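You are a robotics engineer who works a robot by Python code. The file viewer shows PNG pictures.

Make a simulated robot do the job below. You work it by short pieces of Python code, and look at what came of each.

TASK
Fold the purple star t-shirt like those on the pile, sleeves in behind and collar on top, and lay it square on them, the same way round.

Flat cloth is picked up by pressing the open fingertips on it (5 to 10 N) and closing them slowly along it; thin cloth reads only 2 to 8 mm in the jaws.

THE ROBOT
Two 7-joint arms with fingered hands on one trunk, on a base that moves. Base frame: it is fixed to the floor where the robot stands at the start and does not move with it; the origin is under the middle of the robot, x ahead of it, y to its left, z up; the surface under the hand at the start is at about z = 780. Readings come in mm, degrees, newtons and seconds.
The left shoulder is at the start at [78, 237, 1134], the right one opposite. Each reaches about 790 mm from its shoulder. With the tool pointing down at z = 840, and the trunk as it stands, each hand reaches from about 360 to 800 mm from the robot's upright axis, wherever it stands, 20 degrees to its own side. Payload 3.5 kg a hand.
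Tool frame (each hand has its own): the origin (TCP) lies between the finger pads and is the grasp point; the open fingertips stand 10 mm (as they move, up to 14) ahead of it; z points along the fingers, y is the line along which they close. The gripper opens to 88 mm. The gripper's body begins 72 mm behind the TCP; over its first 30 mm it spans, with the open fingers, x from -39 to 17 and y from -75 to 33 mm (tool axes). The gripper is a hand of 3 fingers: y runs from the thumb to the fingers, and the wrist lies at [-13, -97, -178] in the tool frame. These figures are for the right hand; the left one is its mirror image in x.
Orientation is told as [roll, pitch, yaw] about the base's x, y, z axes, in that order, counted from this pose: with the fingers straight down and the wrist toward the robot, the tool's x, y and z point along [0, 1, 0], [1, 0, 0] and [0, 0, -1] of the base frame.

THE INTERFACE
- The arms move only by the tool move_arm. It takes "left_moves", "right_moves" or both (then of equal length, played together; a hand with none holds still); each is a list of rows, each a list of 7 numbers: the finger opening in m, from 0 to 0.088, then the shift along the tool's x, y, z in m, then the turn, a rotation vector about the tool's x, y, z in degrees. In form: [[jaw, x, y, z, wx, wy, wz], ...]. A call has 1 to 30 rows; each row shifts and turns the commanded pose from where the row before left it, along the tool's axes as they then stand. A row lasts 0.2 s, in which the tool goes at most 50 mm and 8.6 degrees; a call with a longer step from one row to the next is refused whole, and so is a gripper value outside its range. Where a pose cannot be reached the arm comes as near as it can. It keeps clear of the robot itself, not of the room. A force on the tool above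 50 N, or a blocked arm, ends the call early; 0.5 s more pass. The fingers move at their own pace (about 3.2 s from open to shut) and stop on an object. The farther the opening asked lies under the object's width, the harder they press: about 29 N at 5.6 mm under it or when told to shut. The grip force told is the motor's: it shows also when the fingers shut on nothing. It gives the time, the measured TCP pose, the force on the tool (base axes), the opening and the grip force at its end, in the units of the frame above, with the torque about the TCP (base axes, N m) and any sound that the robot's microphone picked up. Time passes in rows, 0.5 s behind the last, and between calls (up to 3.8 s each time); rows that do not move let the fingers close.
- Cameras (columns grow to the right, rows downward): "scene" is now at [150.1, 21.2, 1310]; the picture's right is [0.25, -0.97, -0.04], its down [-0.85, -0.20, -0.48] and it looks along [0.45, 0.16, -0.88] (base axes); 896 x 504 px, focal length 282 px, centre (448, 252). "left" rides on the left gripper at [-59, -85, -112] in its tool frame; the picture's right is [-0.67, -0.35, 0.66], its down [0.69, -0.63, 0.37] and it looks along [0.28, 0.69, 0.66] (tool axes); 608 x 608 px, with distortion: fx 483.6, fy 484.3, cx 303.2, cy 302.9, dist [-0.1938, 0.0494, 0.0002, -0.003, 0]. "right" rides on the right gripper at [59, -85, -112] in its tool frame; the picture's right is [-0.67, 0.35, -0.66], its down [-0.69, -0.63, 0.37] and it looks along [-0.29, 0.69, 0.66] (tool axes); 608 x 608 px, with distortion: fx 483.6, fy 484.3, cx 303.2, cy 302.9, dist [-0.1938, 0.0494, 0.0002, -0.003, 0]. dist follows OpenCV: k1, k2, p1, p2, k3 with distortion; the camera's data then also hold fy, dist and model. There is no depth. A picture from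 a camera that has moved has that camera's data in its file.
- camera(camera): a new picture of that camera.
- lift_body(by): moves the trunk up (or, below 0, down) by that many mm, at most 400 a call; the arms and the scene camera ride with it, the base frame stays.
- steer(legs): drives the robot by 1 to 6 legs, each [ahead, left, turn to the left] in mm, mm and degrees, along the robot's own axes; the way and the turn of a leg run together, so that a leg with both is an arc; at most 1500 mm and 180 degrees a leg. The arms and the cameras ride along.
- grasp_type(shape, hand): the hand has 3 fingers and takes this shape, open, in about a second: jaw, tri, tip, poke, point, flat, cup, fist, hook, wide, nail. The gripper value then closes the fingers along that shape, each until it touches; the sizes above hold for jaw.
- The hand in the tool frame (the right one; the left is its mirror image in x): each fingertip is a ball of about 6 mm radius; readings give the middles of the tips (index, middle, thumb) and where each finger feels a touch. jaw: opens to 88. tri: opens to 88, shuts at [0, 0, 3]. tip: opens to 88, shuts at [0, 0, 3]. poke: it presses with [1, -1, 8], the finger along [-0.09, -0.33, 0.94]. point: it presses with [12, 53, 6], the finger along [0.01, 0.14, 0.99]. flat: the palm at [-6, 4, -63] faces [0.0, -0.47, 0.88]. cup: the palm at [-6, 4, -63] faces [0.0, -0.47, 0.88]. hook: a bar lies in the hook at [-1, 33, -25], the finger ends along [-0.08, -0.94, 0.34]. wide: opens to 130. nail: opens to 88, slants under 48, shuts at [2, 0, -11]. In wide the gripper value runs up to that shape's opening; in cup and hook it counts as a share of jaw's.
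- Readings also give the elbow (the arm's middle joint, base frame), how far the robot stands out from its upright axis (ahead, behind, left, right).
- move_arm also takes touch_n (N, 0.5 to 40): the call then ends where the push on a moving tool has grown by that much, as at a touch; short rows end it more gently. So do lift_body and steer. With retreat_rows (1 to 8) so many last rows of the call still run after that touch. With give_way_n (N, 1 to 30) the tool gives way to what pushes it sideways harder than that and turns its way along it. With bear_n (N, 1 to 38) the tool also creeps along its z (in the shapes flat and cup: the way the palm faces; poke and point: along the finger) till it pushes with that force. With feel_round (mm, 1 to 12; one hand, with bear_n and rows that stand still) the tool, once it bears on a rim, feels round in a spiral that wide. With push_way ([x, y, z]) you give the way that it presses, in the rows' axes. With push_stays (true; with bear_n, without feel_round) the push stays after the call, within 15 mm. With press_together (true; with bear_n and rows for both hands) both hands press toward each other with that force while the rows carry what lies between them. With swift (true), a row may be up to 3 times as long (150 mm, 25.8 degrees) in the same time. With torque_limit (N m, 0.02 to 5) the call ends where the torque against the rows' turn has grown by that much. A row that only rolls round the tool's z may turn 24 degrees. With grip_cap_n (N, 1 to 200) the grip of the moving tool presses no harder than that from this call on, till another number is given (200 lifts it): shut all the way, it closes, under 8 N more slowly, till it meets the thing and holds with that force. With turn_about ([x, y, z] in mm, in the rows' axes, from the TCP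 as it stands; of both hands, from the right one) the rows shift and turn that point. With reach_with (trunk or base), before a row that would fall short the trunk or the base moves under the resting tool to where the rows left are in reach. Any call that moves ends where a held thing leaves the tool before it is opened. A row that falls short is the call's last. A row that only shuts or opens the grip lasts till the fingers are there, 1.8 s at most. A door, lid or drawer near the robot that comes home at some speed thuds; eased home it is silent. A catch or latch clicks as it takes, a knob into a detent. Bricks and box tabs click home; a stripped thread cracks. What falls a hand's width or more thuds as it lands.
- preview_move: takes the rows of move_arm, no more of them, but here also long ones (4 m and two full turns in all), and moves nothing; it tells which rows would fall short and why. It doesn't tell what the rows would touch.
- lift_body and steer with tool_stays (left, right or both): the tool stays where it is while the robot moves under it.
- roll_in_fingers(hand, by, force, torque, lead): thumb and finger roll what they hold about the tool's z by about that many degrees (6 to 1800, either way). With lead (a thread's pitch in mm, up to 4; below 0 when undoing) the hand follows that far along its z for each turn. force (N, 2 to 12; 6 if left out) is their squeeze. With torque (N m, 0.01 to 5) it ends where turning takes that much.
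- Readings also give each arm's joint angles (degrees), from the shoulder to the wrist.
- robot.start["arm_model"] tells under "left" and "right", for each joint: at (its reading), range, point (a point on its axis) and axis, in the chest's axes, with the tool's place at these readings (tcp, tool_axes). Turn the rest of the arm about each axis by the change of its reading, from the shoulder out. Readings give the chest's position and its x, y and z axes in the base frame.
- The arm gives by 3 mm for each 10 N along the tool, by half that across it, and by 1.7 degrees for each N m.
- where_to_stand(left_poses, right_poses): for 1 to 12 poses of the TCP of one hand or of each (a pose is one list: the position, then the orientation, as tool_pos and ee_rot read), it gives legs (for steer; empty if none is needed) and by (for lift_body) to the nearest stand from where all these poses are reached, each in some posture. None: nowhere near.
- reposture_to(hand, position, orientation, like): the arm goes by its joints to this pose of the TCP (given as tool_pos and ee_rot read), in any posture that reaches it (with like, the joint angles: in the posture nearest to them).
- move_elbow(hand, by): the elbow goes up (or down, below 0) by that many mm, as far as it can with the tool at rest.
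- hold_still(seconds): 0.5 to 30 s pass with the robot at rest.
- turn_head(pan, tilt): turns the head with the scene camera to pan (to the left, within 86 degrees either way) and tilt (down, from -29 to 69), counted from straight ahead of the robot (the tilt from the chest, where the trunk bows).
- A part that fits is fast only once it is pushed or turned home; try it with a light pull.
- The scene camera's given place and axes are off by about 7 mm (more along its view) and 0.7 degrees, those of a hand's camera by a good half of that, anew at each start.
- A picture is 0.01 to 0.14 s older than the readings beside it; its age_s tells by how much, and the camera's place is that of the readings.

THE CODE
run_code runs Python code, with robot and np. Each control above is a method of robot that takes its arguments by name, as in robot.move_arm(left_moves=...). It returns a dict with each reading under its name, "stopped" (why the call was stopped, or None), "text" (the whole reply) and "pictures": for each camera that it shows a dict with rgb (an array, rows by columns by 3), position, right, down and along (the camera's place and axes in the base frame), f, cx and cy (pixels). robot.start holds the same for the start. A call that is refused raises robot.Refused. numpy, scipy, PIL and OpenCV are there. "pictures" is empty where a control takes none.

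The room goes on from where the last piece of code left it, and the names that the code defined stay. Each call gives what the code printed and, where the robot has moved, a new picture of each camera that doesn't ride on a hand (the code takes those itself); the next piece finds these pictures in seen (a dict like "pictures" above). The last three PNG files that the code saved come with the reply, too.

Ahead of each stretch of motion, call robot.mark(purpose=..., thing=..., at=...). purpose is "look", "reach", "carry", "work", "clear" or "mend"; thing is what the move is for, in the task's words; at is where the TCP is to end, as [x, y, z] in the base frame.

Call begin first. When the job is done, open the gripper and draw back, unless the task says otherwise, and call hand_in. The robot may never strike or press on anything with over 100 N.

Request:
begin()

```text
The code runs in /workdir/runs/start0.
t: 0.0
left_tool_pos: [466.5, 237.9, 1034.1]
left_ee_rot: [-0.1, 0.1, 0.1]
left_ft_force: [0.0, 0.0, 0.0]
left_torque: [0.0, 0.0, 0.0]
left_gripper_width: 87.6
left_gripper_force: 0.1
left_shape: jaw
left_fingertips: [[-4.7, 49.2, 2.1], [9.2, 50.7, 2.7], [0.2, -50.5, 1.3]]
left_joint angles: [65.9, 79.0, -35.2, 130.2, 101.4, -106.0, 98.0]
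left_elbow: [234.0, 495.0, 1144.0]
right_tool_pos: [521.0, -87.9, 1046.7]
right_ee_rot: [0.0, 0.1, 0.0]
right_ft_force: [0.0, 0.0, 0.0]
right_torque: [0.0, 0.0, 0.0]
right_gripper_width: 87.6
right_gripper_force: 0.0
right_shape: jaw
right_fingertips: [[5.6, 48.5, 1.8], [-9.1, 49.9, 2.9], [0.0, -50.0, 0.8]]
right_joint angles: [124.1, 57.8, -99.2, 112.8, -125.5, 78.3, -115.8]
right_elbow: [312.0, -358.0, 1297.0]
trunk travel left (down, up): [-209.0, 246.0]
robot x, y, heading: [-1.4, 0.5, 0.0]
stands out: [580.0, 230.0, 560.0, 430.0]
chest position: [22.0, 0.8, 1130.8]
chest axes: [[0.9866, -0.0001, -0.1631], [0.0, 1.0, -0.0007], [0.1631, 0.0007, 0.9866]]
head pan, tilt: [14.8, 52.4]
at 0 s; pictures: scene
```

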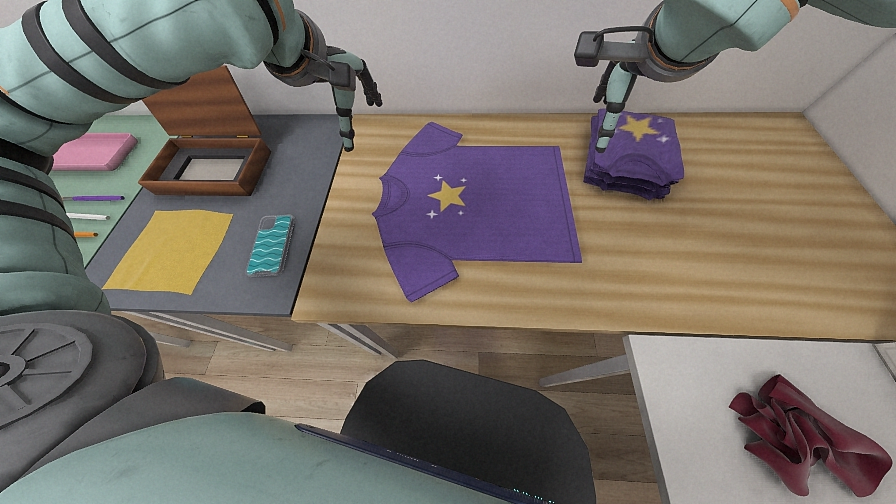

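```python
import numpy as np, cv2, os
from PIL import Image
print(os.getcwd())
print({k:(v if k not in ('pictures','arm_model','text') else '...') for k,v in robot.start.items()})
sc=robot.start['pictures']['scene']
print({k:v for k,v in sc.items() if k!='rgb'})
print(robot.start['arm_model'])
im=Image.fromarray(sc['rgb'])
im.crop((340,80,720,330)).resize((1520,1000),Image.LANCZOS).save('a.png')
L=robot.camera(camera='left'); R=robot.camera(camera='right')
print(L['text'])
Image.fromarray(L['pictures']['left']['rgb']).save('l.png')
Image.fromarray(R['pictures']['right']['rgb']).save('r.png')
```

```text
/workdir/runs/start0
{'stopped': None, 'text': '...', 't': 0.0, 'left_tool_pos': [466.5, 237.9, 1034.1], 'left_ee_rot': [-0.1, 0.1, 0.1], 'left_ft_force': [0.0, 0.0, 0.0], 'left_torque': [0.0, 0.0, 0.0], 'left_gripper_width': 87.6, 'left_gripper_force': 0.1, 'left_shape': 'jaw', 'left_fingertips': [[-4.7, 49.2, 2.1], [9.2, 50.7, 2.7], [0.2, -50.5, 1.3]], 'left_joint angles': [65.9, 79.0, -35.2, 130.2, 101.4, -106.0, 98.0], 'left_elbow': [234.0, 495.0, 1144.0], 'right_tool_pos': [521.0, -87.9, 1046.7], 'right_ee_rot': [0.0, 0.1, 0.0], 'right_ft_force': [0.0, 0.0, 0.0], 'right_torque': [0.0, 0.0, 0.0], 'right_gripper_width': 87.6, 'right_gripper_force': 0.0, 'right_shape': 'jaw', 'right_fingertips': [[5.6, 48.5, 1.8], [-9.1, 49.9, 2.9], [0.0, -50.0, 0.8]], 'right_joint angles': [124.1, 57.8, -99.2, 112.8, -125.5, 78.3, -115.8], 'right_elbow': [312.0, -358.0, 1297.0], 'trunk travel left (down, up)': [-209.0, 246.0], 'robot x, y, heading': [-1.4, 0.5, 0.0], 'stands out': [580.0, 230.0, 560.0, 430.0], 'chest position': [22.0, 0.8, 1130.8], 'chest axes': [[0.9866, -0.0001, -0.1631], [0.0, 1.0, -0.0007], [0.1631, 0.0007, 0.9866]], 'head pan, tilt': [14.8, 52.4], 'pictures': '...',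 'arm_model': '...'}
{'position': array([ 150.1,   21.2, 1310. ]), 'right': array([ 0.2519, -0.9669, -0.041 ]), 'down': array([-0.855 , -0.2025, -0.4776]), 'along': array([ 0.4535,  0.1553, -0.8776]), 'f': 281.5, 'cx': 448.0, 'cy': 252.0, 'age_s': 0.037}
{'left': {'at': [65.89, 78.95, -35.18, 130.21, 101.45, -106.03, 98.02], 'range': [[-66.0, 170.0], [-23.0, 147.0], [-147.0, 147.0], [2.0, 144.0], [-164.0, 164.0], [-164.0, 164.0], [-172.0, 172.0]], 'point': [[36.1, 172.2, 0.9], [54.2, 236.2, 12.2], [93.2, 317.3, 19.3], [207.1, 494.7, 48.2], [261.6, 424.3, 84.0], [325.6, 249.1, 139.0], [365.5, 249.2, 101.1]], 'axis': [[0.0011, -0.9551, -0.2962], [0.4056, -0.2703, 0.8732], [-0.4315, -0.8987, -0.0778], [0.4249, -0.1264, -0.8964], [-0.3291, 0.9008, -0.2831], [-0.9533, 0.1198, -0.2771], [-0.7249, -0.0005, 0.6888]], 'slides': [False, False, False, False, False, False, False], 'tcp': [450.4, 236.5, -20.4], 'tool_axes': [[-0.001, 1.0, -0.0002], [0.9864, 0.001, 0.1644], [0.1644, -0.0001, -0.9864]]}, 'right': {'at': [124.09, 57.84, -99.24, 112.8, -125.53, 78.29, -115.76], 'range': [[-66.0, 170.0], [-23.0, 147.0], [-147.0, 147.0], [2.0, 144.0], [-164.0, 164.0], [-164.0, 164.0], [-172.0, 172.0]], 'point': [[36.1, -173.8, 0.6], [52.5, -232.0, 30.3], [109.1, -276.9, 84.6], [259.1, -359.1, 211.1], [313.0, -279.9, 205.7], [377.4, -102.2, 160.2], [417.3, -102.2, 122.3]], 'axis': [[-0.0009, -0.9555, 0.2949], [0.5632, -0.2441, -0.7895], [0.6264, -0.497, 0.6005], [-0.4693, 0.3747, 0.7996], [0.3312, 0.9141, -0.234], [-0.1751, 0.3778, -0.9092], [0.7246, 0.0012, -0.6892]], 'slides': [False, False, False, False, False, False, False], 'tcp': [502.1, -89.3, 0.7], 'tool_axes': [[-0.0001, 1.0, 0.0016], [0.9865, -0.0002, 0.1639], [0.1639, 0.0016, -0.9865]]}}
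taken
at 0 s; pictures: a.png, l.png, r.png
```

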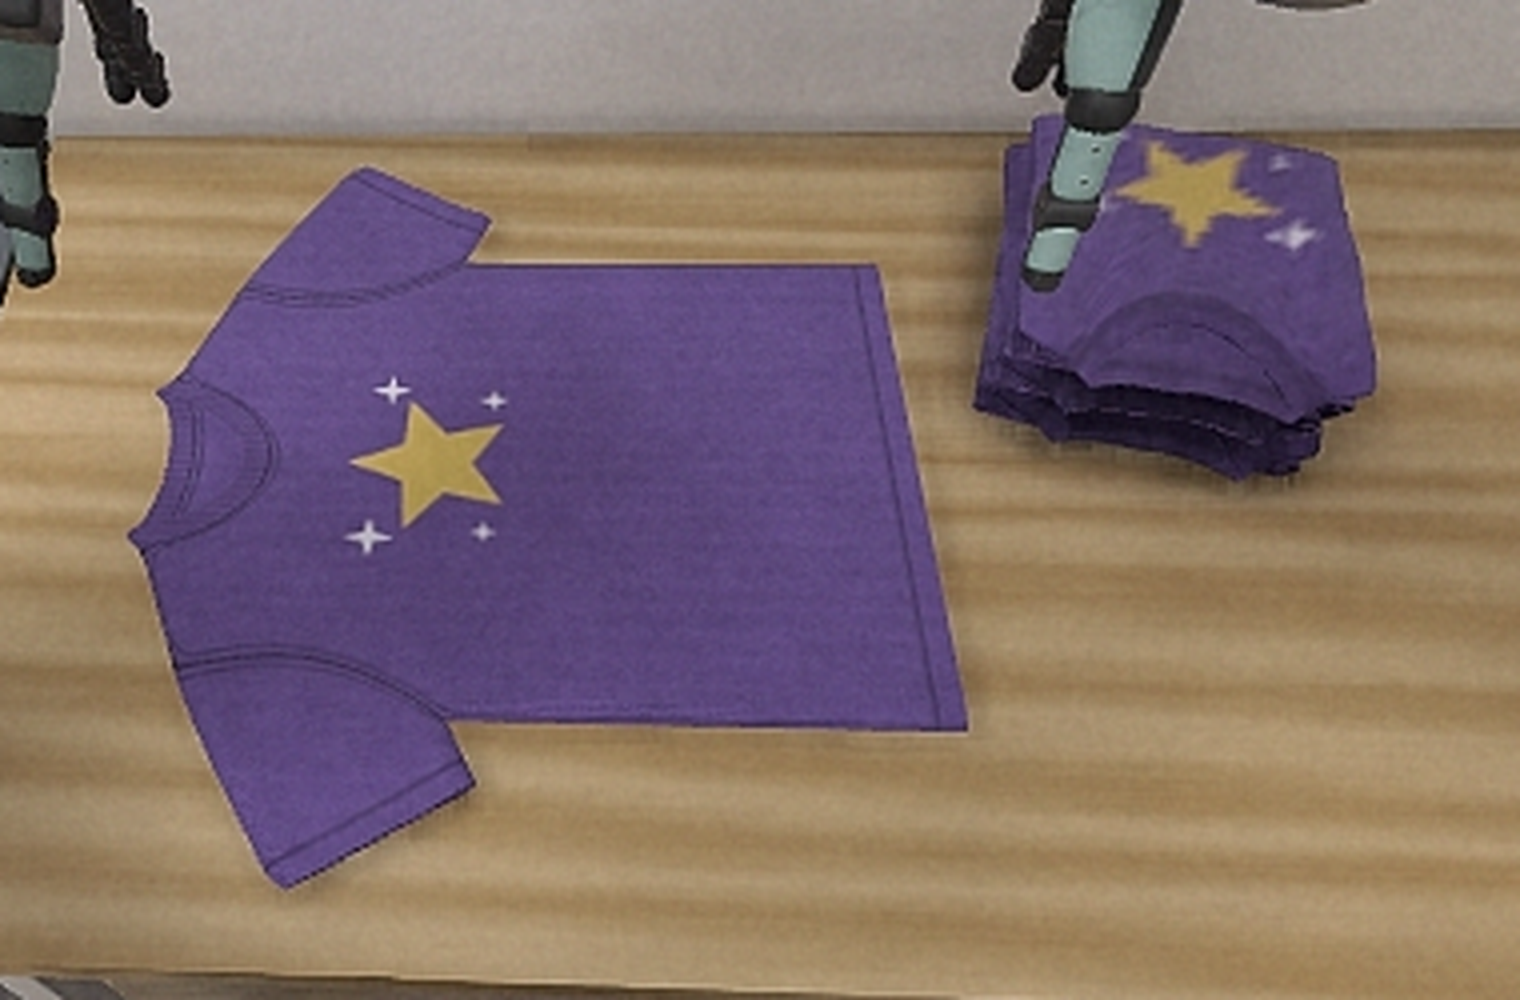

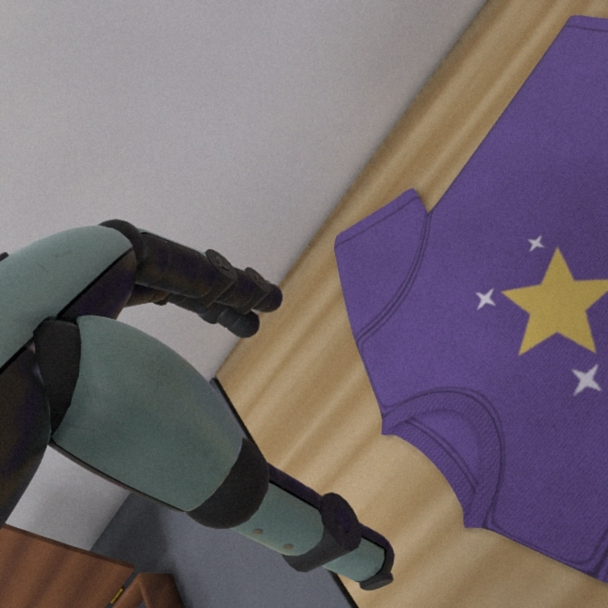

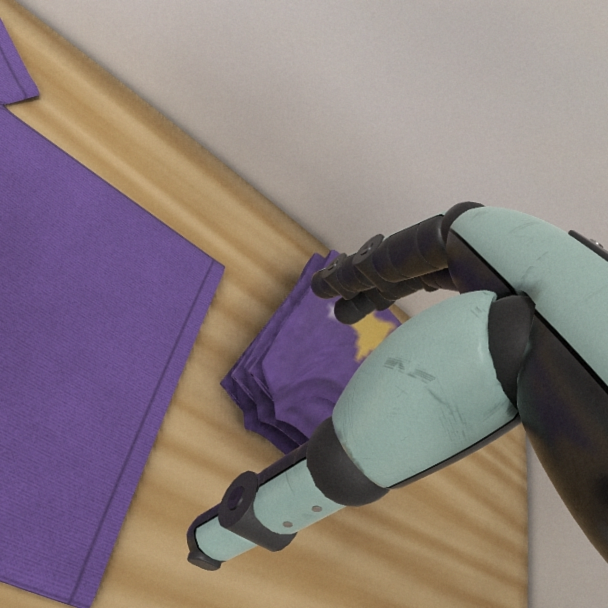

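```python
from scipy.spatial.transform import Rotation as Rot
def ray(c,u,v):
    if 'dist' in c and c['dist'] is not None:
        K=np.array([[c['f'],0,c['cx']],[0,c.get('fy',c['f']),c['cy']],[0,0,1]])
        p=cv2.undistortPointsIter(np.array([[[u,v]]],float),K,np.array(c['dist'],float),None,None,(3,100,1e-9))[0,0]
    else: p=[(u-c['cx'])/c['f'],(v-c['cy'])/c['f']]
    d=np.array(c['along'])+p[0]*np.array(c['right'])+p[1]*np.array(c['down'])
    return np.array(c['position'],float),d/np.linalg.norm(d)
def px(c,u,v,z=780):
    o,d=ray(c,u,v); return o+d*(z-o[2])/d[2]
def proj(c,P):
    P=np.asarray(P,float)-np.array(c['position'])
    zz=P@np.array(c['along']); x=P@np.array(c['right'])/zz; y=P@np.array(c['down'])/zz
    if 'dist' in c and c['dist'] is not None:
        k1,k2,p1,p2,k3=c['dist']; r2=x*x+y*y; s=1+k1*r2+k2*r2*r2+k3*r2**3
        x,y=x*s+2*p1*x*y+p2*(r2+2*x*x), y*s+p1*(r2+2*y*y)+2*p2*x*y
    u=c['cx']+c['f']*x; v=c['cy']+c.get('fy',c['f'])*y
    u=np.where(zz>1,u,-1e4)
    return np.stack([u,v],-1)
def tri(obs):
    A=np.zeros((3,3));b=np.zeros(3)
    for c,u,v in obs:
        o,d=ray(c,u,v);M=np.eye(3)-np.outer(d,d);A+=M;b+=M@o
    p=np.linalg.solve(A,b)
    return p,[np.linalg.norm(np.cross(p-ray(c,u,v)[0],ray(c,u,v)[1])) for c,u,v in obs]
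def top(c,name,z=780,xr=(200,850),yr=(-400,400),s=1.6,grid=50):
    xs=xr[1]-np.arange(int((xr[1]-xr[0])*s))/s; ys=yr[1]-np.arange(int((yr[1]-yr[0])*s))/s
    X,Y=np.meshgrid(xs,ys,indexing='ij'); uv=proj(c,np.stack([X,Y,np.full_like(X,z)],-1)).astype(np.float32)
    im=cv2.remap(np.ascontiguousarray(c['rgb']),uv[...,0],uv[...,1],cv2.INTER_CUBIC)
    ov=im.copy()
    if grid:
        for x in range(int(np.ceil(xr[0]/grid)*grid),xr[1]+1,grid):
            r=int((xr[1]-x)*s); cv2.line(ov,(0,r),(im.shape[1],r),(255,255,255),1)
        for y in range(int(np.ceil(yr[0]/grid)*grid),yr[1]+1,grid):
            r=int((yr[1]-y)*s); cv2.line(ov,(r,0),(r,im.shape[0]),(255,255,255),1)
        im=cv2.addWeighted(im,.75,ov,.25,0)
        for x in range(int(np.ceil(xr[0]/grid)*grid),xr[1]+1,grid):
            cv2.putText(im,str(x),(2,int((xr[1]-x)*s)-2),0,.45,(0,255,255),1)
        for y in range(int(np.ceil(yr[0]/grid)*grid),yr[1]+1,grid):
            cv2.putText(im,str(y),(int((yr[1]-y)*s)+2,14),0,.45,(0,255,255),1)
    if name: Image.fromarray(im).save(name)
    return im
cl=L['pictures']['left'];cr=R['pictures']['right']
print({k:v for k,v in cl.items() if k!='rgb'})
S=lambda u,v:(340+(u+.5)/4-.5,80+(v+.5)/4-.5)
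pts={'collarfar':(158,392),'collarnear':(129,537),'slfar1':(362,167),'slfar2':(492,218),'pitfar':(468,264),'hemfar':(877,264),'hemnear':(968,730),'pitnear':(449,720),'slnear2':(475,786),'slnear1':(286,889),'shnear':(177,668),'shfar':(243,292),'startop':(348,462)}
for k,p in pts.items(): print(k,px(sc,*S(*p)).round(0))
print(tri([(sc,*S(877,264)),(cl,570,16),(cr,224,265)]))
print(tri([(sc,*S(492,218)),(cl,414,188),(cr,39,97)]))
print(tri([(sc,*S(968,730)),(cr,90,610)]))
print(tri([(sc,*S(129,537)),(cl,466,527)]))
print(tri([(sc,*S(158,392)),(cl,383,433)]))
print('pile',tri([(sc,*S(975,405)),(cr,220,383)]))
top(sc,'a.png'); top(cl,'l.png'); top(cr,'r.png')
```

```text
{'position': array([ 382.2,  179.3, 1146.3]), 'right': array([-0.3491, -0.6723, -0.6528]), 'down': array([-0.6309,  0.6838, -0.3667]), 'along': array([ 0.6928,  0.2839, -0.6628]), 'f': 483.6, 'cx': 303.2, 'cy': 302.9, 'fy': 484.3, 'dist': array([-0.1938,  0.0494,  0.0002, -0.003 ,  0.    ]), 'model': 'radial', 'age_s': 0.024}
collarfar [592. 340. 780.]
collarnear [481. 315. 780.]
slfar1 [827. 273. 780.]
slfar2 [793. 169. 780.]
pitfar [745. 175. 780.]
hemfar [801. -90. 780.]
hemnear [ 464. -159.  780.]
pitnear [408. 102. 780.]
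slnear2 [374.  80. 780.]
slnear1 [299. 158. 780.]
shnear [405. 255. 780.]
shfar [688. 316. 780.]
startop [564. 205. 780.]
(array([772.48518982, -86.40253113, 795.03802253]), [np.float64(6.351193650289121), np.float64(6.076385215192194), np.float64(2.0874560127704656)])
(array([763.24885149, 159.18130582, 791.9650127 ]), [np.float64(10.736047699709436), np.float64(6.005672961687683), np.float64(6.232351049446574)])
(array([ 455.33948448, -155.83288572,  796.27722324]), [np.float64(2.179225488189948), np.float64(2.1792254881900224)])
(array([459.86734018, 295.79848461, 814.38639359]), [np.float64(0.03686550965177549), np.float64(0.0368655096517867)])
(array([547.34538915, 307.57835682, 833.27174157]), [np.float64(0.01095502321401718), np.float64(0.010955023213972593)])
pile (array([ 648.77137395, -142.69716436,  820.48907378]), [np.float64(0.9041390975343879), np.float64(0.9041390975343455)])
at 0 s; pictures: a.png, l.png, r.png
```

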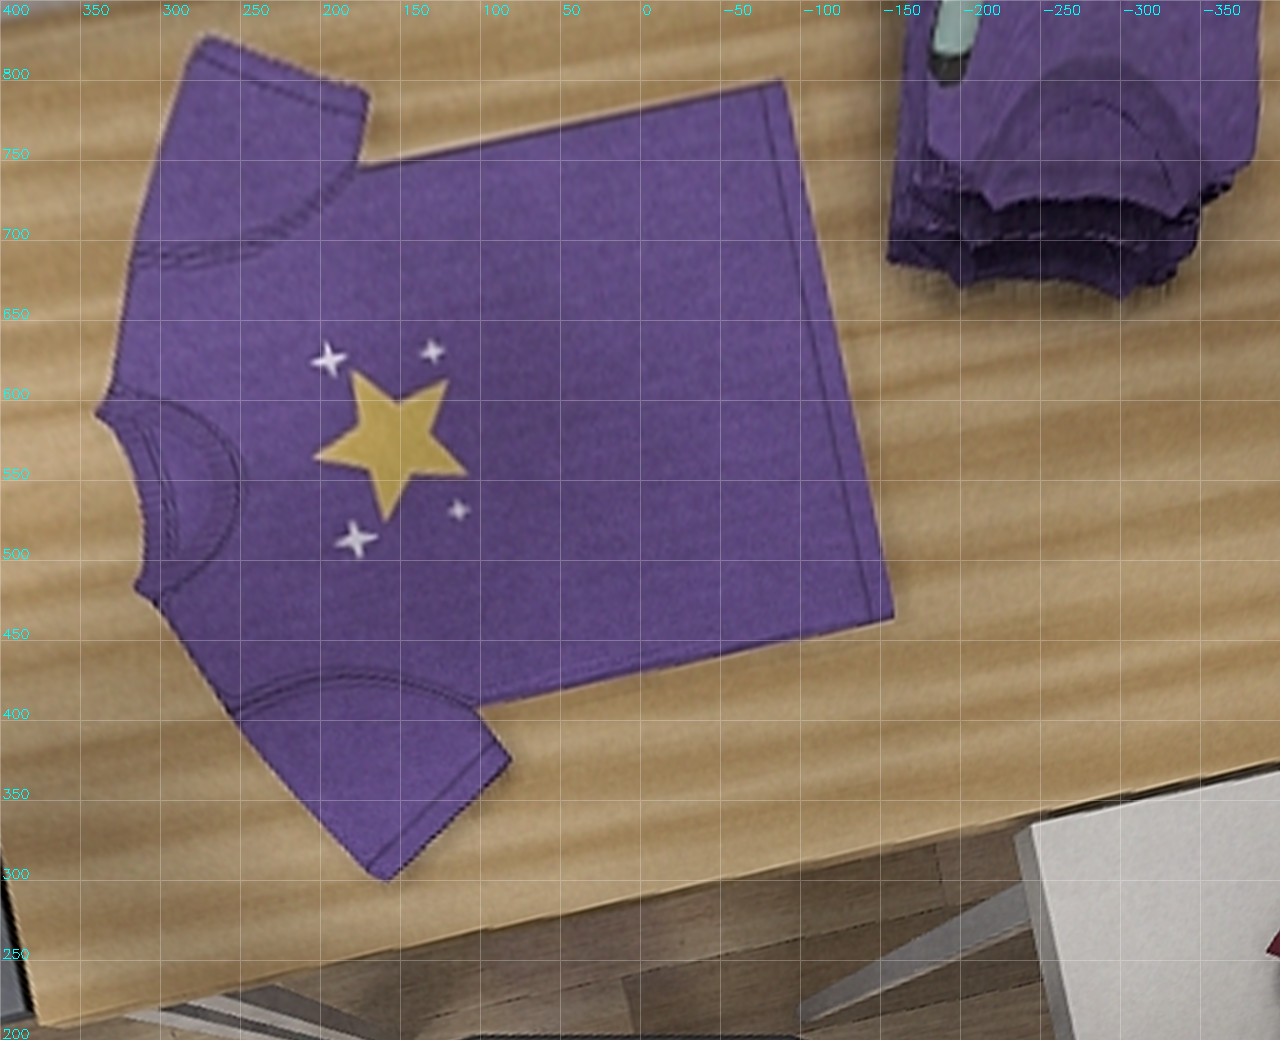

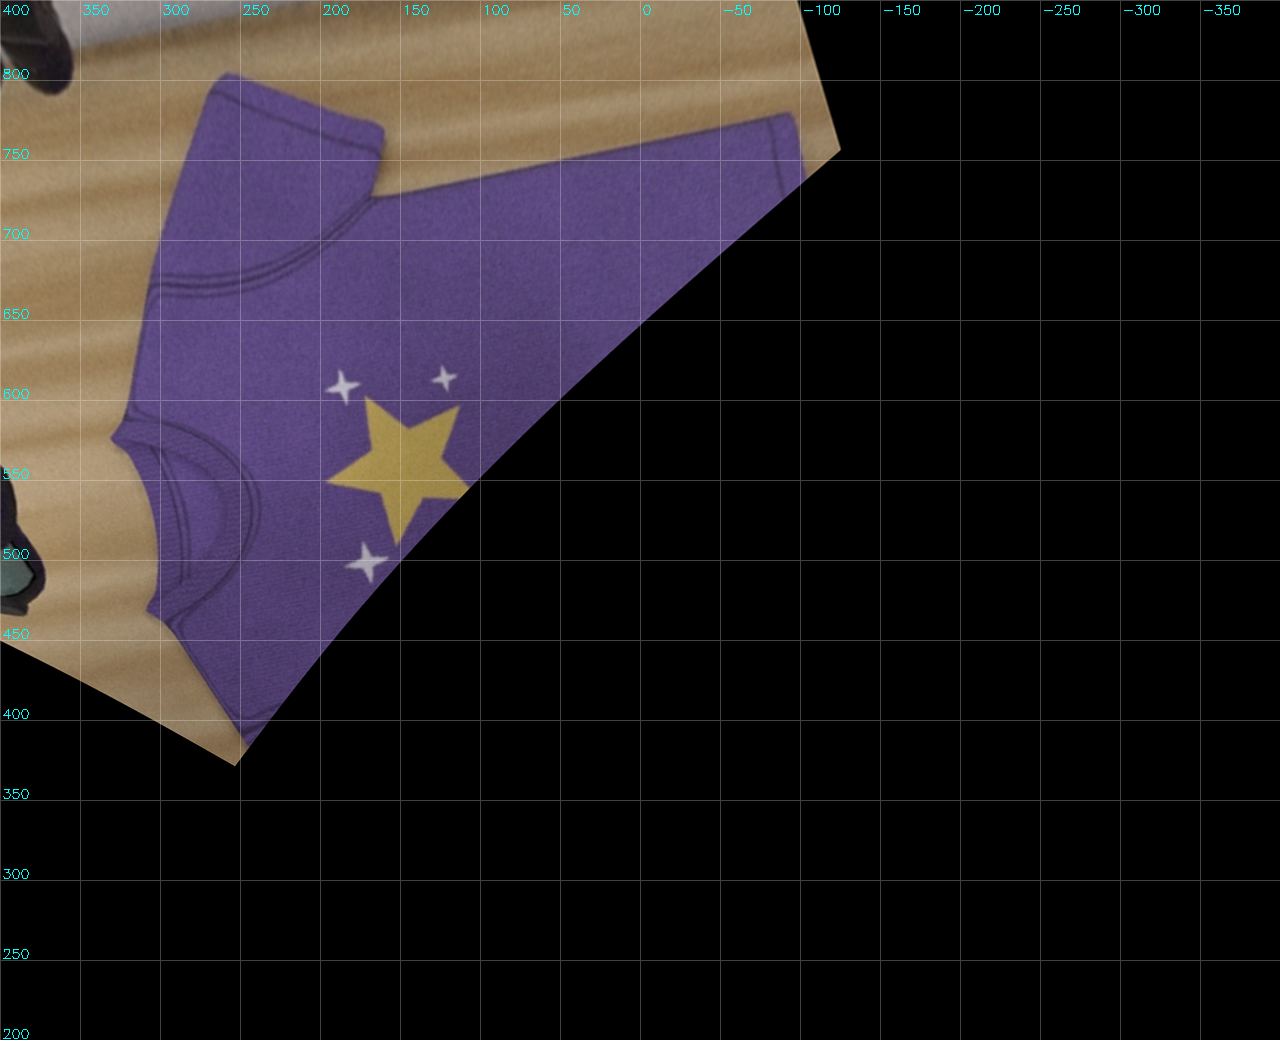

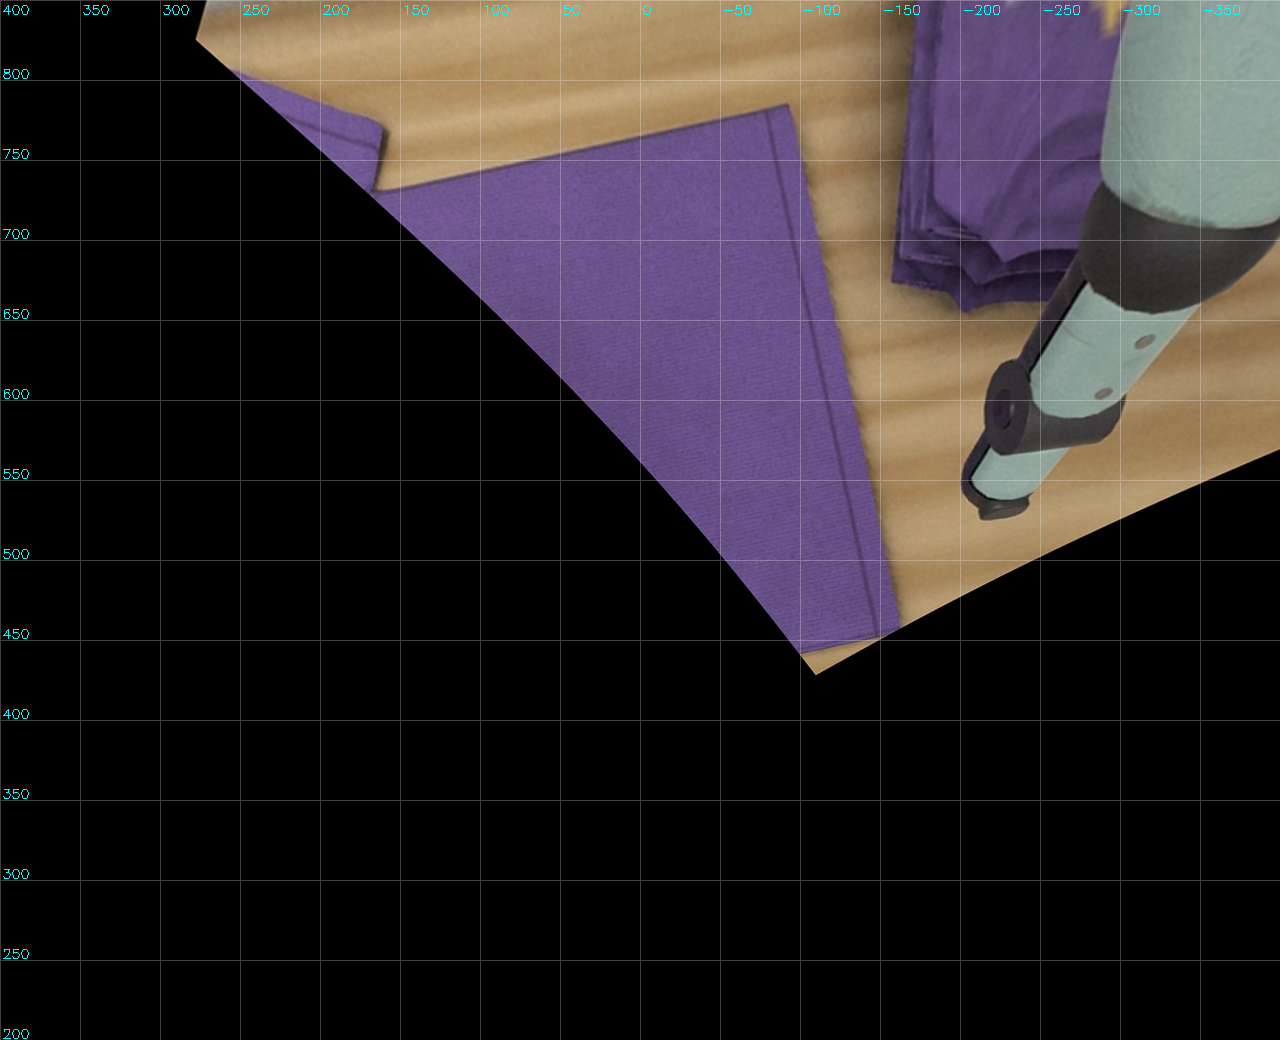

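```python
def zoom(c,box,k,name):
    Image.fromarray(c['rgb']).crop(box).resize(((box[2]-box[0])*k,(box[3]-box[1])*k),Image.LANCZOS).save(name)
from scipy.optimize import least_squares
# matches scene(zoomed) <-> hand cams
M=[((877,264),[(cl,569,15),(cr,224.5,265)]),((492,218),[(cl,414,188),(cr,39,97)]),((468,264),[(cl,430,213),(cr,6,105)]),
((129,537),[(cl,466,527)]),((158,392),[(cl,383,433)]),((362,167),[(cl,334,238)]),((392,389),[(cl,486,298.5)]),((494,401),[(cl,536,242.5)]),((368,538),[(cl,586,380)]),((968,730),[(cr,90,610)]),((348,462),[(cl,519,355)])]
W=[np.mean([px(c,u,v,783) for c,u,v in o],0) for _,o in M]
for (s_,o),w in zip(M,W): print(w.round(1),[px(c,u,v,783).round(1) for c,u,v in o][1:])
def adj(c,p):
    Rm=np.stack([c['right'],c['down'],c['along']],1)
    R2=Rm@Rot.from_rotvec(np.radians(p[3:])).as_matrix()
    d=dict(c); d['position']=np.array(c['position'])+Rm@p[:3]; d['right'],d['down'],d['along']=R2.T; return d
def res(p):
    c=adj(sc,p); return np.concatenate([(proj(c,np.array(W))-np.array([S(*m[0]) for m in M])).ravel()/0.7,p[:3]/np.array([5,5,9]),p[3:]/0.6])
r=least_squares(res,np.zeros(6)); PS=r.x; print(PS.round(2),r.fun.round(1))
scc=adj(sc,PS)
top(scc,'a.png',z=782,xr=(-200,1100),yr=(-900,700),s=0.9,grid=100)
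zoom(sc,(570,95,700,215),9,'b.png'); zoom(cr,(200,230,420,470),5,'c.png')
```

```text
[781.3 -91.2 783. ] [array([783.7, -90.8, 783. ])]
[765.2 158.1 783. ] [array([766.5, 157. , 783. ])]
[726.5 165.6 783. ] [array([730.9, 164.4, 783. ])]
[467.2 306.9 783. ] []
[573.9 328.2 783. ] []
[801.  261.8 783. ] []
[605.7 185.2 783. ] []
[611.7 122.3 783. ] []
[497.4 171.1 783. ] []
[ 456.2 -162.9  783. ] []
[547.1 195.9 783. ] []
[-0.11 -0.36 -1.13 -0.98  0.3  -0.21] [-0.4 -0.4  1.   1.7  0.9 -1.1 -1.3 -0.5 -0.1 -0.2  0.2 -0.3  0.2  1.2
  0.2  0.6 -0.9  0.1  0.3 -1.3  0.3  0.3 -0.  -0.1 -0.1 -1.6  0.5 -0.4]
at 0 s; pictures: a.png, b.png, c.png
```

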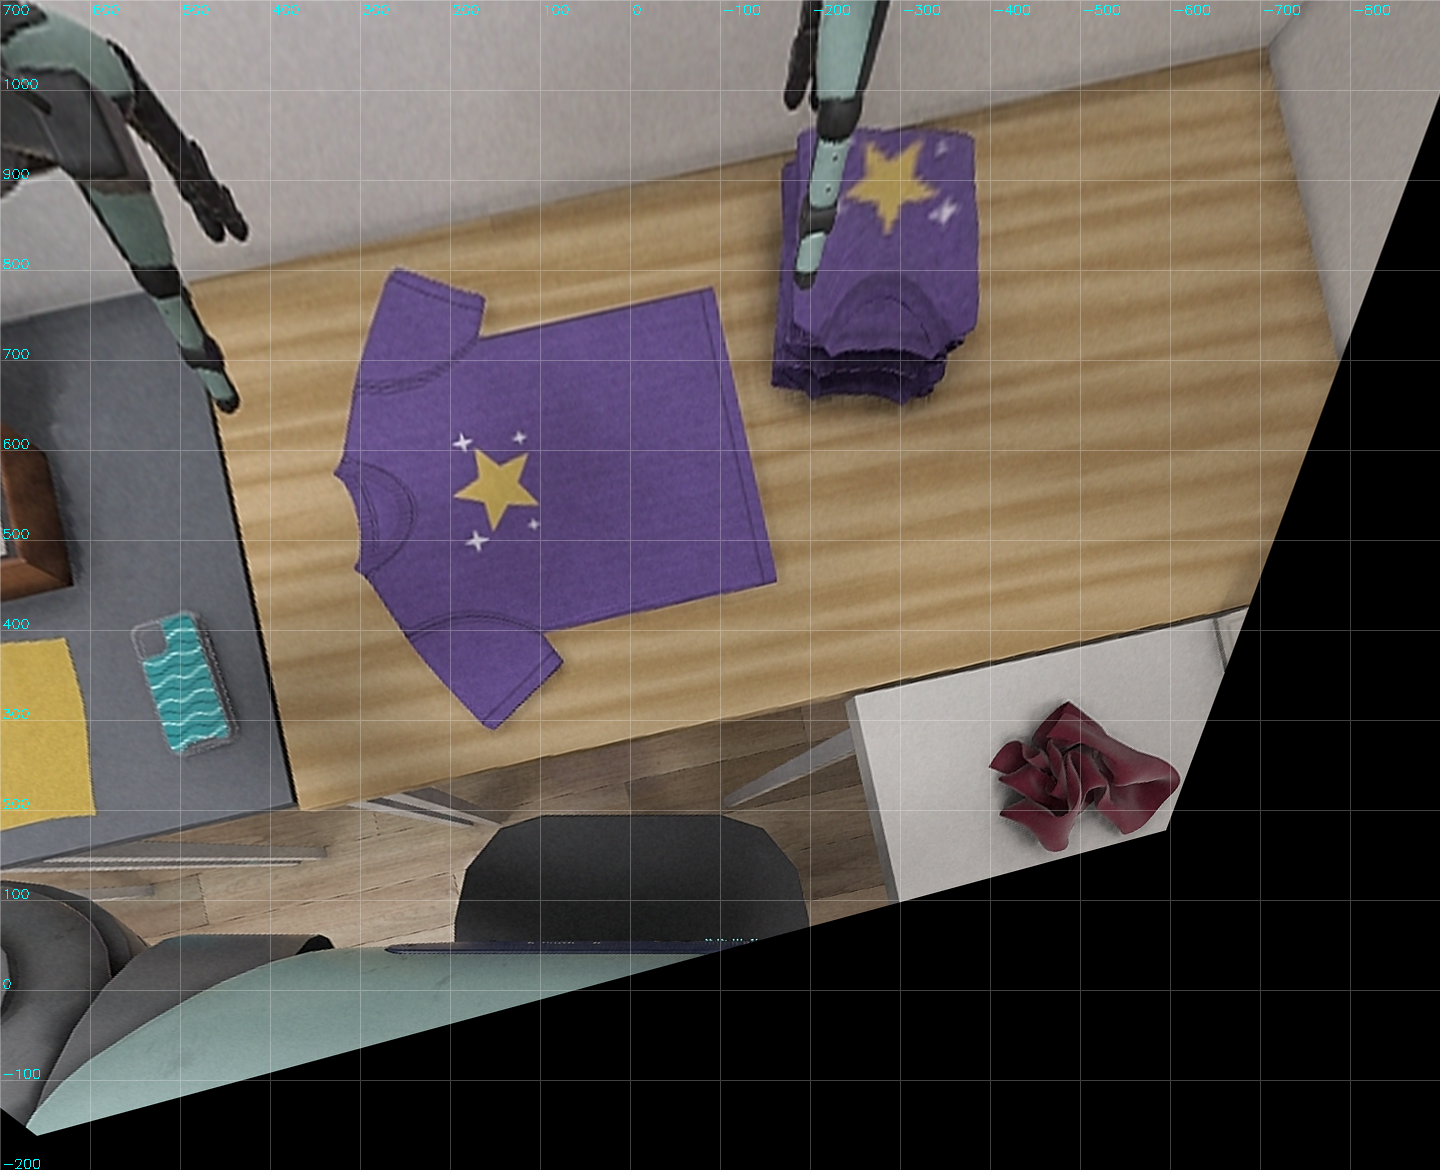

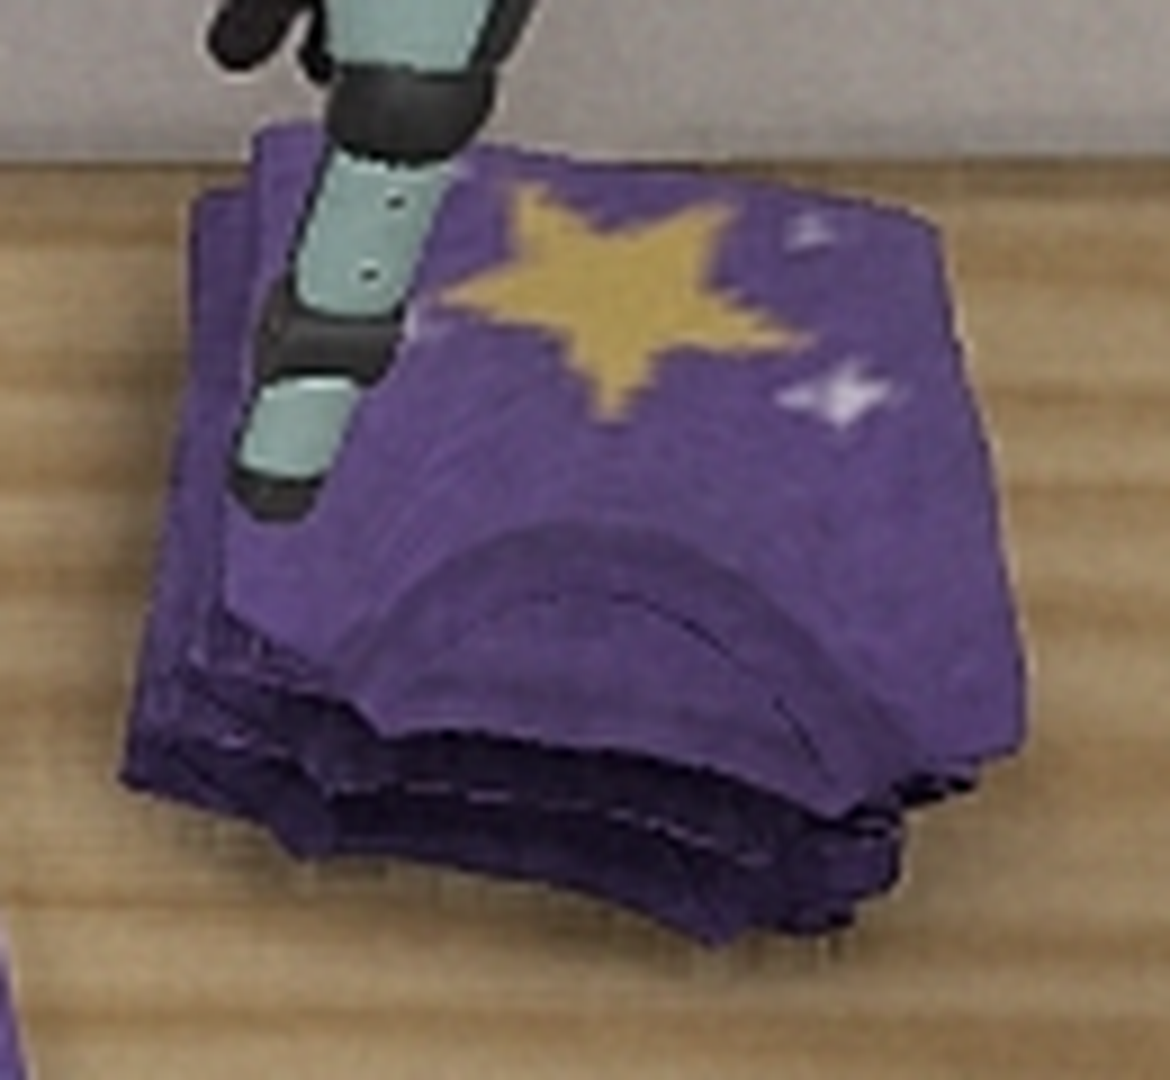

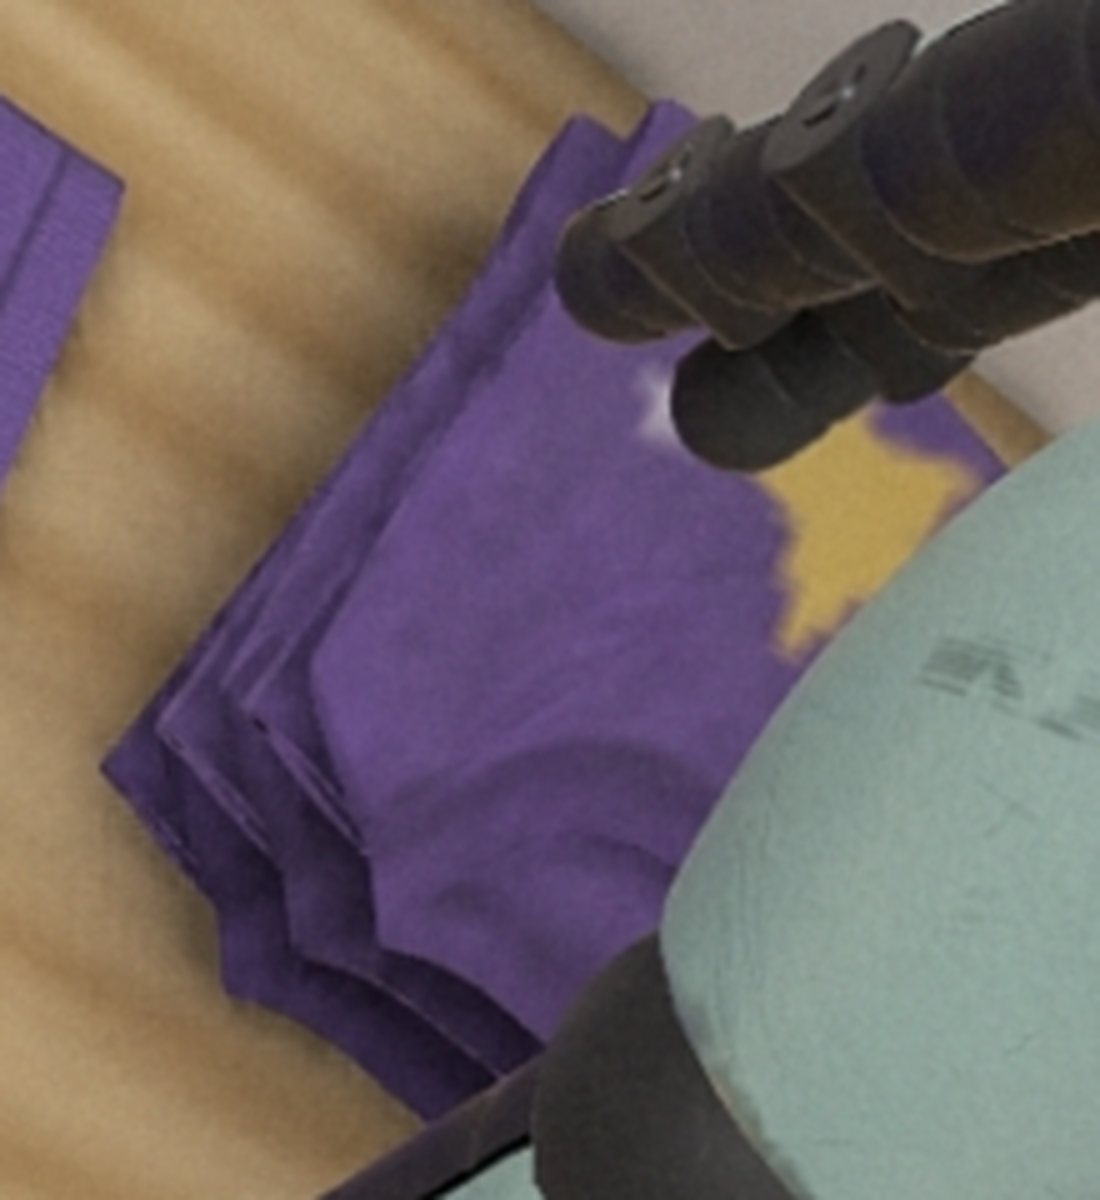

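```python
Z=lambda o,k:(lambda u,v:(o[0]+(u+.5)/k-.5,o[1]+(v+.5)/k-.5))
B=Z((570,95),9);C=Z((200,230),5)
for n,b,c in [('shL',(228,600),(312,660)),('colL',(382,738),(380,945)),('star',(610,425),(790,660)),('farL',(258,135),(662,100)),('farL2',(198,200),(578,117)),('botL',(120,775),(102,768)),('botcol',(305,860),(228,992))]:
    p,e=tri([(scc,*B(*b)),(cr,*C(*c))]); print(n,p.round(0),np.round(e,1))
for z in (820,830,840):
    P={n:px(scc,*B(*b),z) for n,b in dict(shL=(228,600),shR=(1025,745),colL=(382,738),colR=(845,818),farL=(258,135),farR=(938,222),sL=(435,298),sR=(815,338),sT=(610,425),sBL=(520,185),sBR=(732,205)).items()}
    print(z,{k:v[:2].round(0).tolist() for k,v in P.items()},'star span',np.linalg.norm(P['sL']-P['sR']).round(1),'collar',np.linalg.norm(P['colL']-P['colR']).round(1))
FL={k:px(scc,*S(*p),783) for k,p in dict(pts,sL=(412,400),sR=(403,529),sBL=(505,423),sBR=(502,504),neckfar=(183,375),necknear=(146,556)).items()}
print('flat star span',np.linalg.norm(FL['sL']-FL['sR']),np.linalg.norm(FL['collarfar']-FL['collarnear']))
e=(FL['hemfar']-FL['hemnear'])[:2]; print(np.linalg.norm(e),np.degrees(np.arctan2(e[1],e[0])))
e2=(FL['pitfar']+FL['pitnear']-FL['hemfar']-FL['hemnear'])[:2]; print(np.degrees(np.arctan2(e2[1],e2[0]))-90)
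TH=np.radians(11.9); U=np.array([np.cos(TH),np.sin(TH),0]); V=np.array([-np.sin(TH),np.cos(TH),0]); EZ=np.array([0,0,1.])
uv=lambda p:np.array([p[0]*U[0]+p[1]*U[1],p[0]*V[0]+p[1]*V[1]])
T=lambda u,v,z:u*U+v*V+z*EZ
for k,p in FL.items(): print(k,p[:2].round(0),uv(p).round(0))
for n,p in dict(tabNL=(291,320),tabFL=(351,114),tabFR=(803,112),whiteC=(629,334),white2=(665,503)).items(): q=px(scc,*p,780); print(n,q.round(0),uv(q).round(0))
```

```text
shL [ 684. -161.  837.] [0.4 0.4]
colL [ 652. -201.  831.] [0.2 0.2]
star [ 771. -256.  835.] [0.9 0.9]
farL [ 882. -170.  827.] [0.9 0.9]
farL2 [ 885. -164.  802.] [0.9 0.9]
botL [ 669. -155.  788.] [0.1 0.1]
botcol [ 652. -201.  786.] [1. 1.]
820 {'shL': [703.0, -168.0], 'shR': [696.0, -355.0], 'colL': [664.0, -205.0], 'colR': [662.0, -312.0], 'farL': [891.0, -172.0], 'farR': [891.0, -353.0], 'sL': [830.0, -220.0], 'sR': [835.0, -318.0], 'sT': [789.0, -264.0], 'sBL': [884.0, -243.0], 'sBR': [887.0, -300.0]} star span 97.8 collar 106.2
830 {'shL': [692.0, -164.0], 'shR': [684.0, -347.0], 'colL': [653.0, -201.0], 'colR': [652.0, -305.0], 'farL': [876.0, -168.0], 'farR': [876.0, -346.0], 'sL': [817.0, -215.0], 'sR': [821.0, -311.0], 'sT': [776.0, -258.0], 'sBL': [869.0, -238.0], 'sBR': [872.0, -293.0]} star span 95.8 collar 104.1
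840 {'shL': [680.0, -160.0], 'shR': [673.0, -340.0], 'colL': [643.0, -196.0], 'colR': [641.0, -298.0], 'farL': [861.0, -164.0], 'farR': [861.0, -338.0], 'sL': [803.0, -210.0], 'sR': [807.0, -304.0], 'sT': [763.0, -252.0], 'sBL': [854.0, -233.0], 'sBR': [857.0, -287.0]} star span 93.8 collar 101.9
flat star span 96.24707716588327 109.32665467669219
334.1082916945957 12.203210358469065
12.440735409295655
collarfar [574. 328.] [629. 202.]
collarnear [467. 304.] [520. 202.]
slfar1 [800. 262.] [837.  91.]
slfar2 [769. 161.] [786.  -1.]
pitfar [724. 166.] [742.  14.]
hemfar [781. -92.] [ 745. -251.]
hemnear [ 454. -163.] [ 411. -253.]
pitnear [397.  96.] [408.  12.]
slnear2 [364.  74.] [371.  -2.]
slnear1 [289. 151.] [314.  88.]
shnear [392. 247.] [435. 160.]
shfar [667. 304.] [715. 160.]
startop [548. 197.] [577.  79.]
sL [603. 172.] [625.  44.]
sR [509. 152.] [529.  44.]
sBL [598. 113.] [608. -13.]
sBR [539. 101.] [548. -13.]
neckfar [590. 317.] [643. 189.]
necknear [457. 290.] [507. 189.]
tabNL [199. 366. 780.] [271. 317.]
tabFL [786. 499. 780.] [872. 326.]
tabFR [1052. -715.  780.] [ 882. -916.]
whiteC [ 329. -252.  780.] [ 270. -314.]
white2 [  96. -293.  780.] [  34. -307.]
at 0 s; pictures: none, as the robot has not moved
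```

```python
from scipy.spatial.transform import Slerp
from scipy.interpolate import CubicSpline, PchipInterpolator
R0=np.array([[0,1,0],[1,0,0],[0,0,-1.]]).T
def RM(r,p,y): return Rot.from_euler('xyz',[r,p,y],degrees=True).as_matrix()@R0
def RPY(R): return Rot.from_matrix(R@R0.T).as_euler('xyz',degrees=True)
st=dict(robot.start)
JAW={'left':0.088,'right':0.088}
def cur(h): return np.array(st[h+'_tool_pos'],float),RM(*st[h+'_ee_rot'])
def show(r,extra=()):
    global st
    st=dict(st); st.update({k:v for k,v in r.items() if k not in('pictures',)})
    print('t',r.get('t'),'stopped',r.get('stopped'))
    for h in('left','right'):
        p=st[h+'_tool_pos']
        print(' ',h,p,'uv',uv(p).round(0),st[h+'_ee_rot'],'F',st[h+'_ft_force'],'w',st[h+'_gripper_width'],'g',st[h+'_gripper_force'],'q',st[h+'_joint angles'])
    known=set(robot.start.keys())
    for k,v in r.items():
        if k not in known or k in extra: print('   ',k,v)
    return r
def torows(p,R,poses):
    rows=[]
    for p2,R2,j in poses:
        d=R.T@(np.asarray(p2,float)-p)/1000; w=Rot.from_matrix(R.T@R2).as_rotvec(degrees=True)
        rows.append([float(j)]+d.tolist()+w.tolist()); p,R=np.asarray(p2,float),R2
    return rows
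def ease(n,a=0.25):
    t=(np.arange(n)+.5)/n; v=np.minimum(1,np.minimum(t,1-t)/a+0.12); v=np.sin(v*np.pi/2); return np.cumsum(v)/v.sum()
def paths(ways,step=30,astep=6,n=None,start=None,a=0.25):
    # ways: {hand:[(pos,rpy,jaw),...]} same count; smooth curve through them
    ws={}
    for h,w in ways.items():
        p,R=(start or {}).get(h) or cur(h)
        ws[h]=[(p,R,JAW[h])]+[(np.asarray(q,float),RM(*e) if np.ndim(e)==1 else e,j) for q,e,j in w]
    m=len(next(iter(ws.values())))
    seg=[max(max(np.linalg.norm(w[i+1][0]-w[i][0])/step,Rot.from_matrix(w[i][1].T@w[i+1][1]).magnitude()*57.3/astep,0.05) for w in ws.values()) for i in range(m-1)]
    s=np.concatenate([[0],np.cumsum(seg)])
    n=n or max(2,int(np.ceil(s[-1]*1.18))+1)
    ss=np.clip(ease(n,a)*s[-1],0,s[-1]); out={}
    for h,w in ws.items():
        P=PchipInterpolator(s,np.array([x[0] for x in w]))(ss); Rs=Slerp(s,Rot.from_matrix([x[1] for x in w]))(ss).as_matrix()
        J=[w[min(m-1,max(1,np.searchsorted(s,x-1e-9)))][2] for x in ss]
        out[h]=list(zip(P,Rs,J))
    return out
def go(ways,step=30,astep=6,n=None,hold=0,a=0.25,start=None,**kw):
    P=paths(ways,step,astep,n,start,a)
    rows={h:torows(*((start or {}).get(h) or cur(h)),P[h]) for h in P}
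    for h in rows: rows[h]+=[[rows[h][-1][0],0,0,0,0,0,0]]*hold
    N=len(next(iter(rows.values())))
    assert N<=30,N
    r=robot.move_arm(**{h+'_moves':rows[h] for h in rows},**kw)
    for h in rows: JAW[h]=rows[h][-1][0]
    return show(r)
def prev(ways):
    rows={h+'_moves':torows(*cur(h),[(q,RM(*e) if np.ndim(e)==1 else e,j) for q,e,j in w]) for h,w in ways.items()}
    r=robot.preview_move(**rows); print(r['text']); return r
# arm model
AM=robot.start['arm_model']
def fk(h,q,chest=None):
    m=AM[h]; R=np.eye(3); t=np.zeros(3); pts=[]
    for i in range(7):
        ax=np.array(m['axis'][i]); ax/=np.linalg.norm(ax); pt=np.array(m['point'][i])
        pts.append(R@pt+t)
        Ri=Rot.from_rotvec(ax*np.radians(q[i]-m['at'][i])).as_matrix()
        t=t+R@(pt-Ri@pt); R=R@Ri
    cp,ca=chest or (np.array(st['chest position']),np.array(st['chest axes']).T)
    return cp+ca@(R@np.array(m['tcp'])+t), ca@R@np.array(m['tool_axes']).T, np.array([cp+ca@x for x in pts])
for h in('left','right'):
    p,R,P=fk(h,st[h+'_joint angles']); print(p.round(1),RPY(R).round(1)); print(P.round(0))
j=0.05
VL,VR=155,-232
def both(lst): return {'left':[(T(u,VL,z),(0,p,12),j) for u,z,p in lst],'right':[(T(u,VR,z),(0,p,12),j) for u,z,p in lst]}
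prev(both([(666,850,0),(666,790,0),(660,900,-5),(680,1050,-15),(750,1160,-30),(780,1130,-30),(600,1000,-30),(480,880,-30),(430,805,-30),(380,850,-30)]))
```

```text
[ 463.2  237.6 1037.2] [-0.  -0.1  0.1]
[[  58.  173. 1126.]
 [  77.  237. 1134.]
 [ 117.  318. 1134.]
 [ 234.  496. 1144.]
 [ 294.  425. 1171.]
 [ 366.  250. 1215.]
 [ 399.  250. 1171.]]
[ 517.3  -88.1 1049.8] [ 0.  -0.   0.1]
[[  58. -173. 1126.]
 [  79. -231. 1152.]
 [ 143. -276. 1197.]
 [ 312. -358. 1297.]
 [ 364. -279. 1283.]
 [ 420. -101. 1228.]
 [ 453. -101. 1184.]]
left hand would fall short: row 10 (row 10: joint 4 at its end (1 is at the shoulder); short by 38.0 mm and 0.0 degrees; the last pose is in reach with the trunk moved by 50.0 mm; with reach_with the robot looks for a place from which the rows are in reach)
right hand would fall short: row 7, 8, 9, 10 (row 7: joint 5 at its end (1 is at the shoulder); short by 52.0 mm and 0.0 degrees; another posture of the arm reaches the last pose; with reach_with the robot looks for a place from which the rows are in reach)
left fingertips at the last pose, as now bent (base frame): [[382.0, 234.0, 874.0], [381.0, 248.0, 874.0], [297.0, 221.0, 826.0]]
right fingertips at the last pose, as now bent (base frame): [[460.0, -135.0, 874.0], [464.0, -149.0, 874.0], [377.0, -158.0, 825.0]]
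at 0 s; pictures: scene
```

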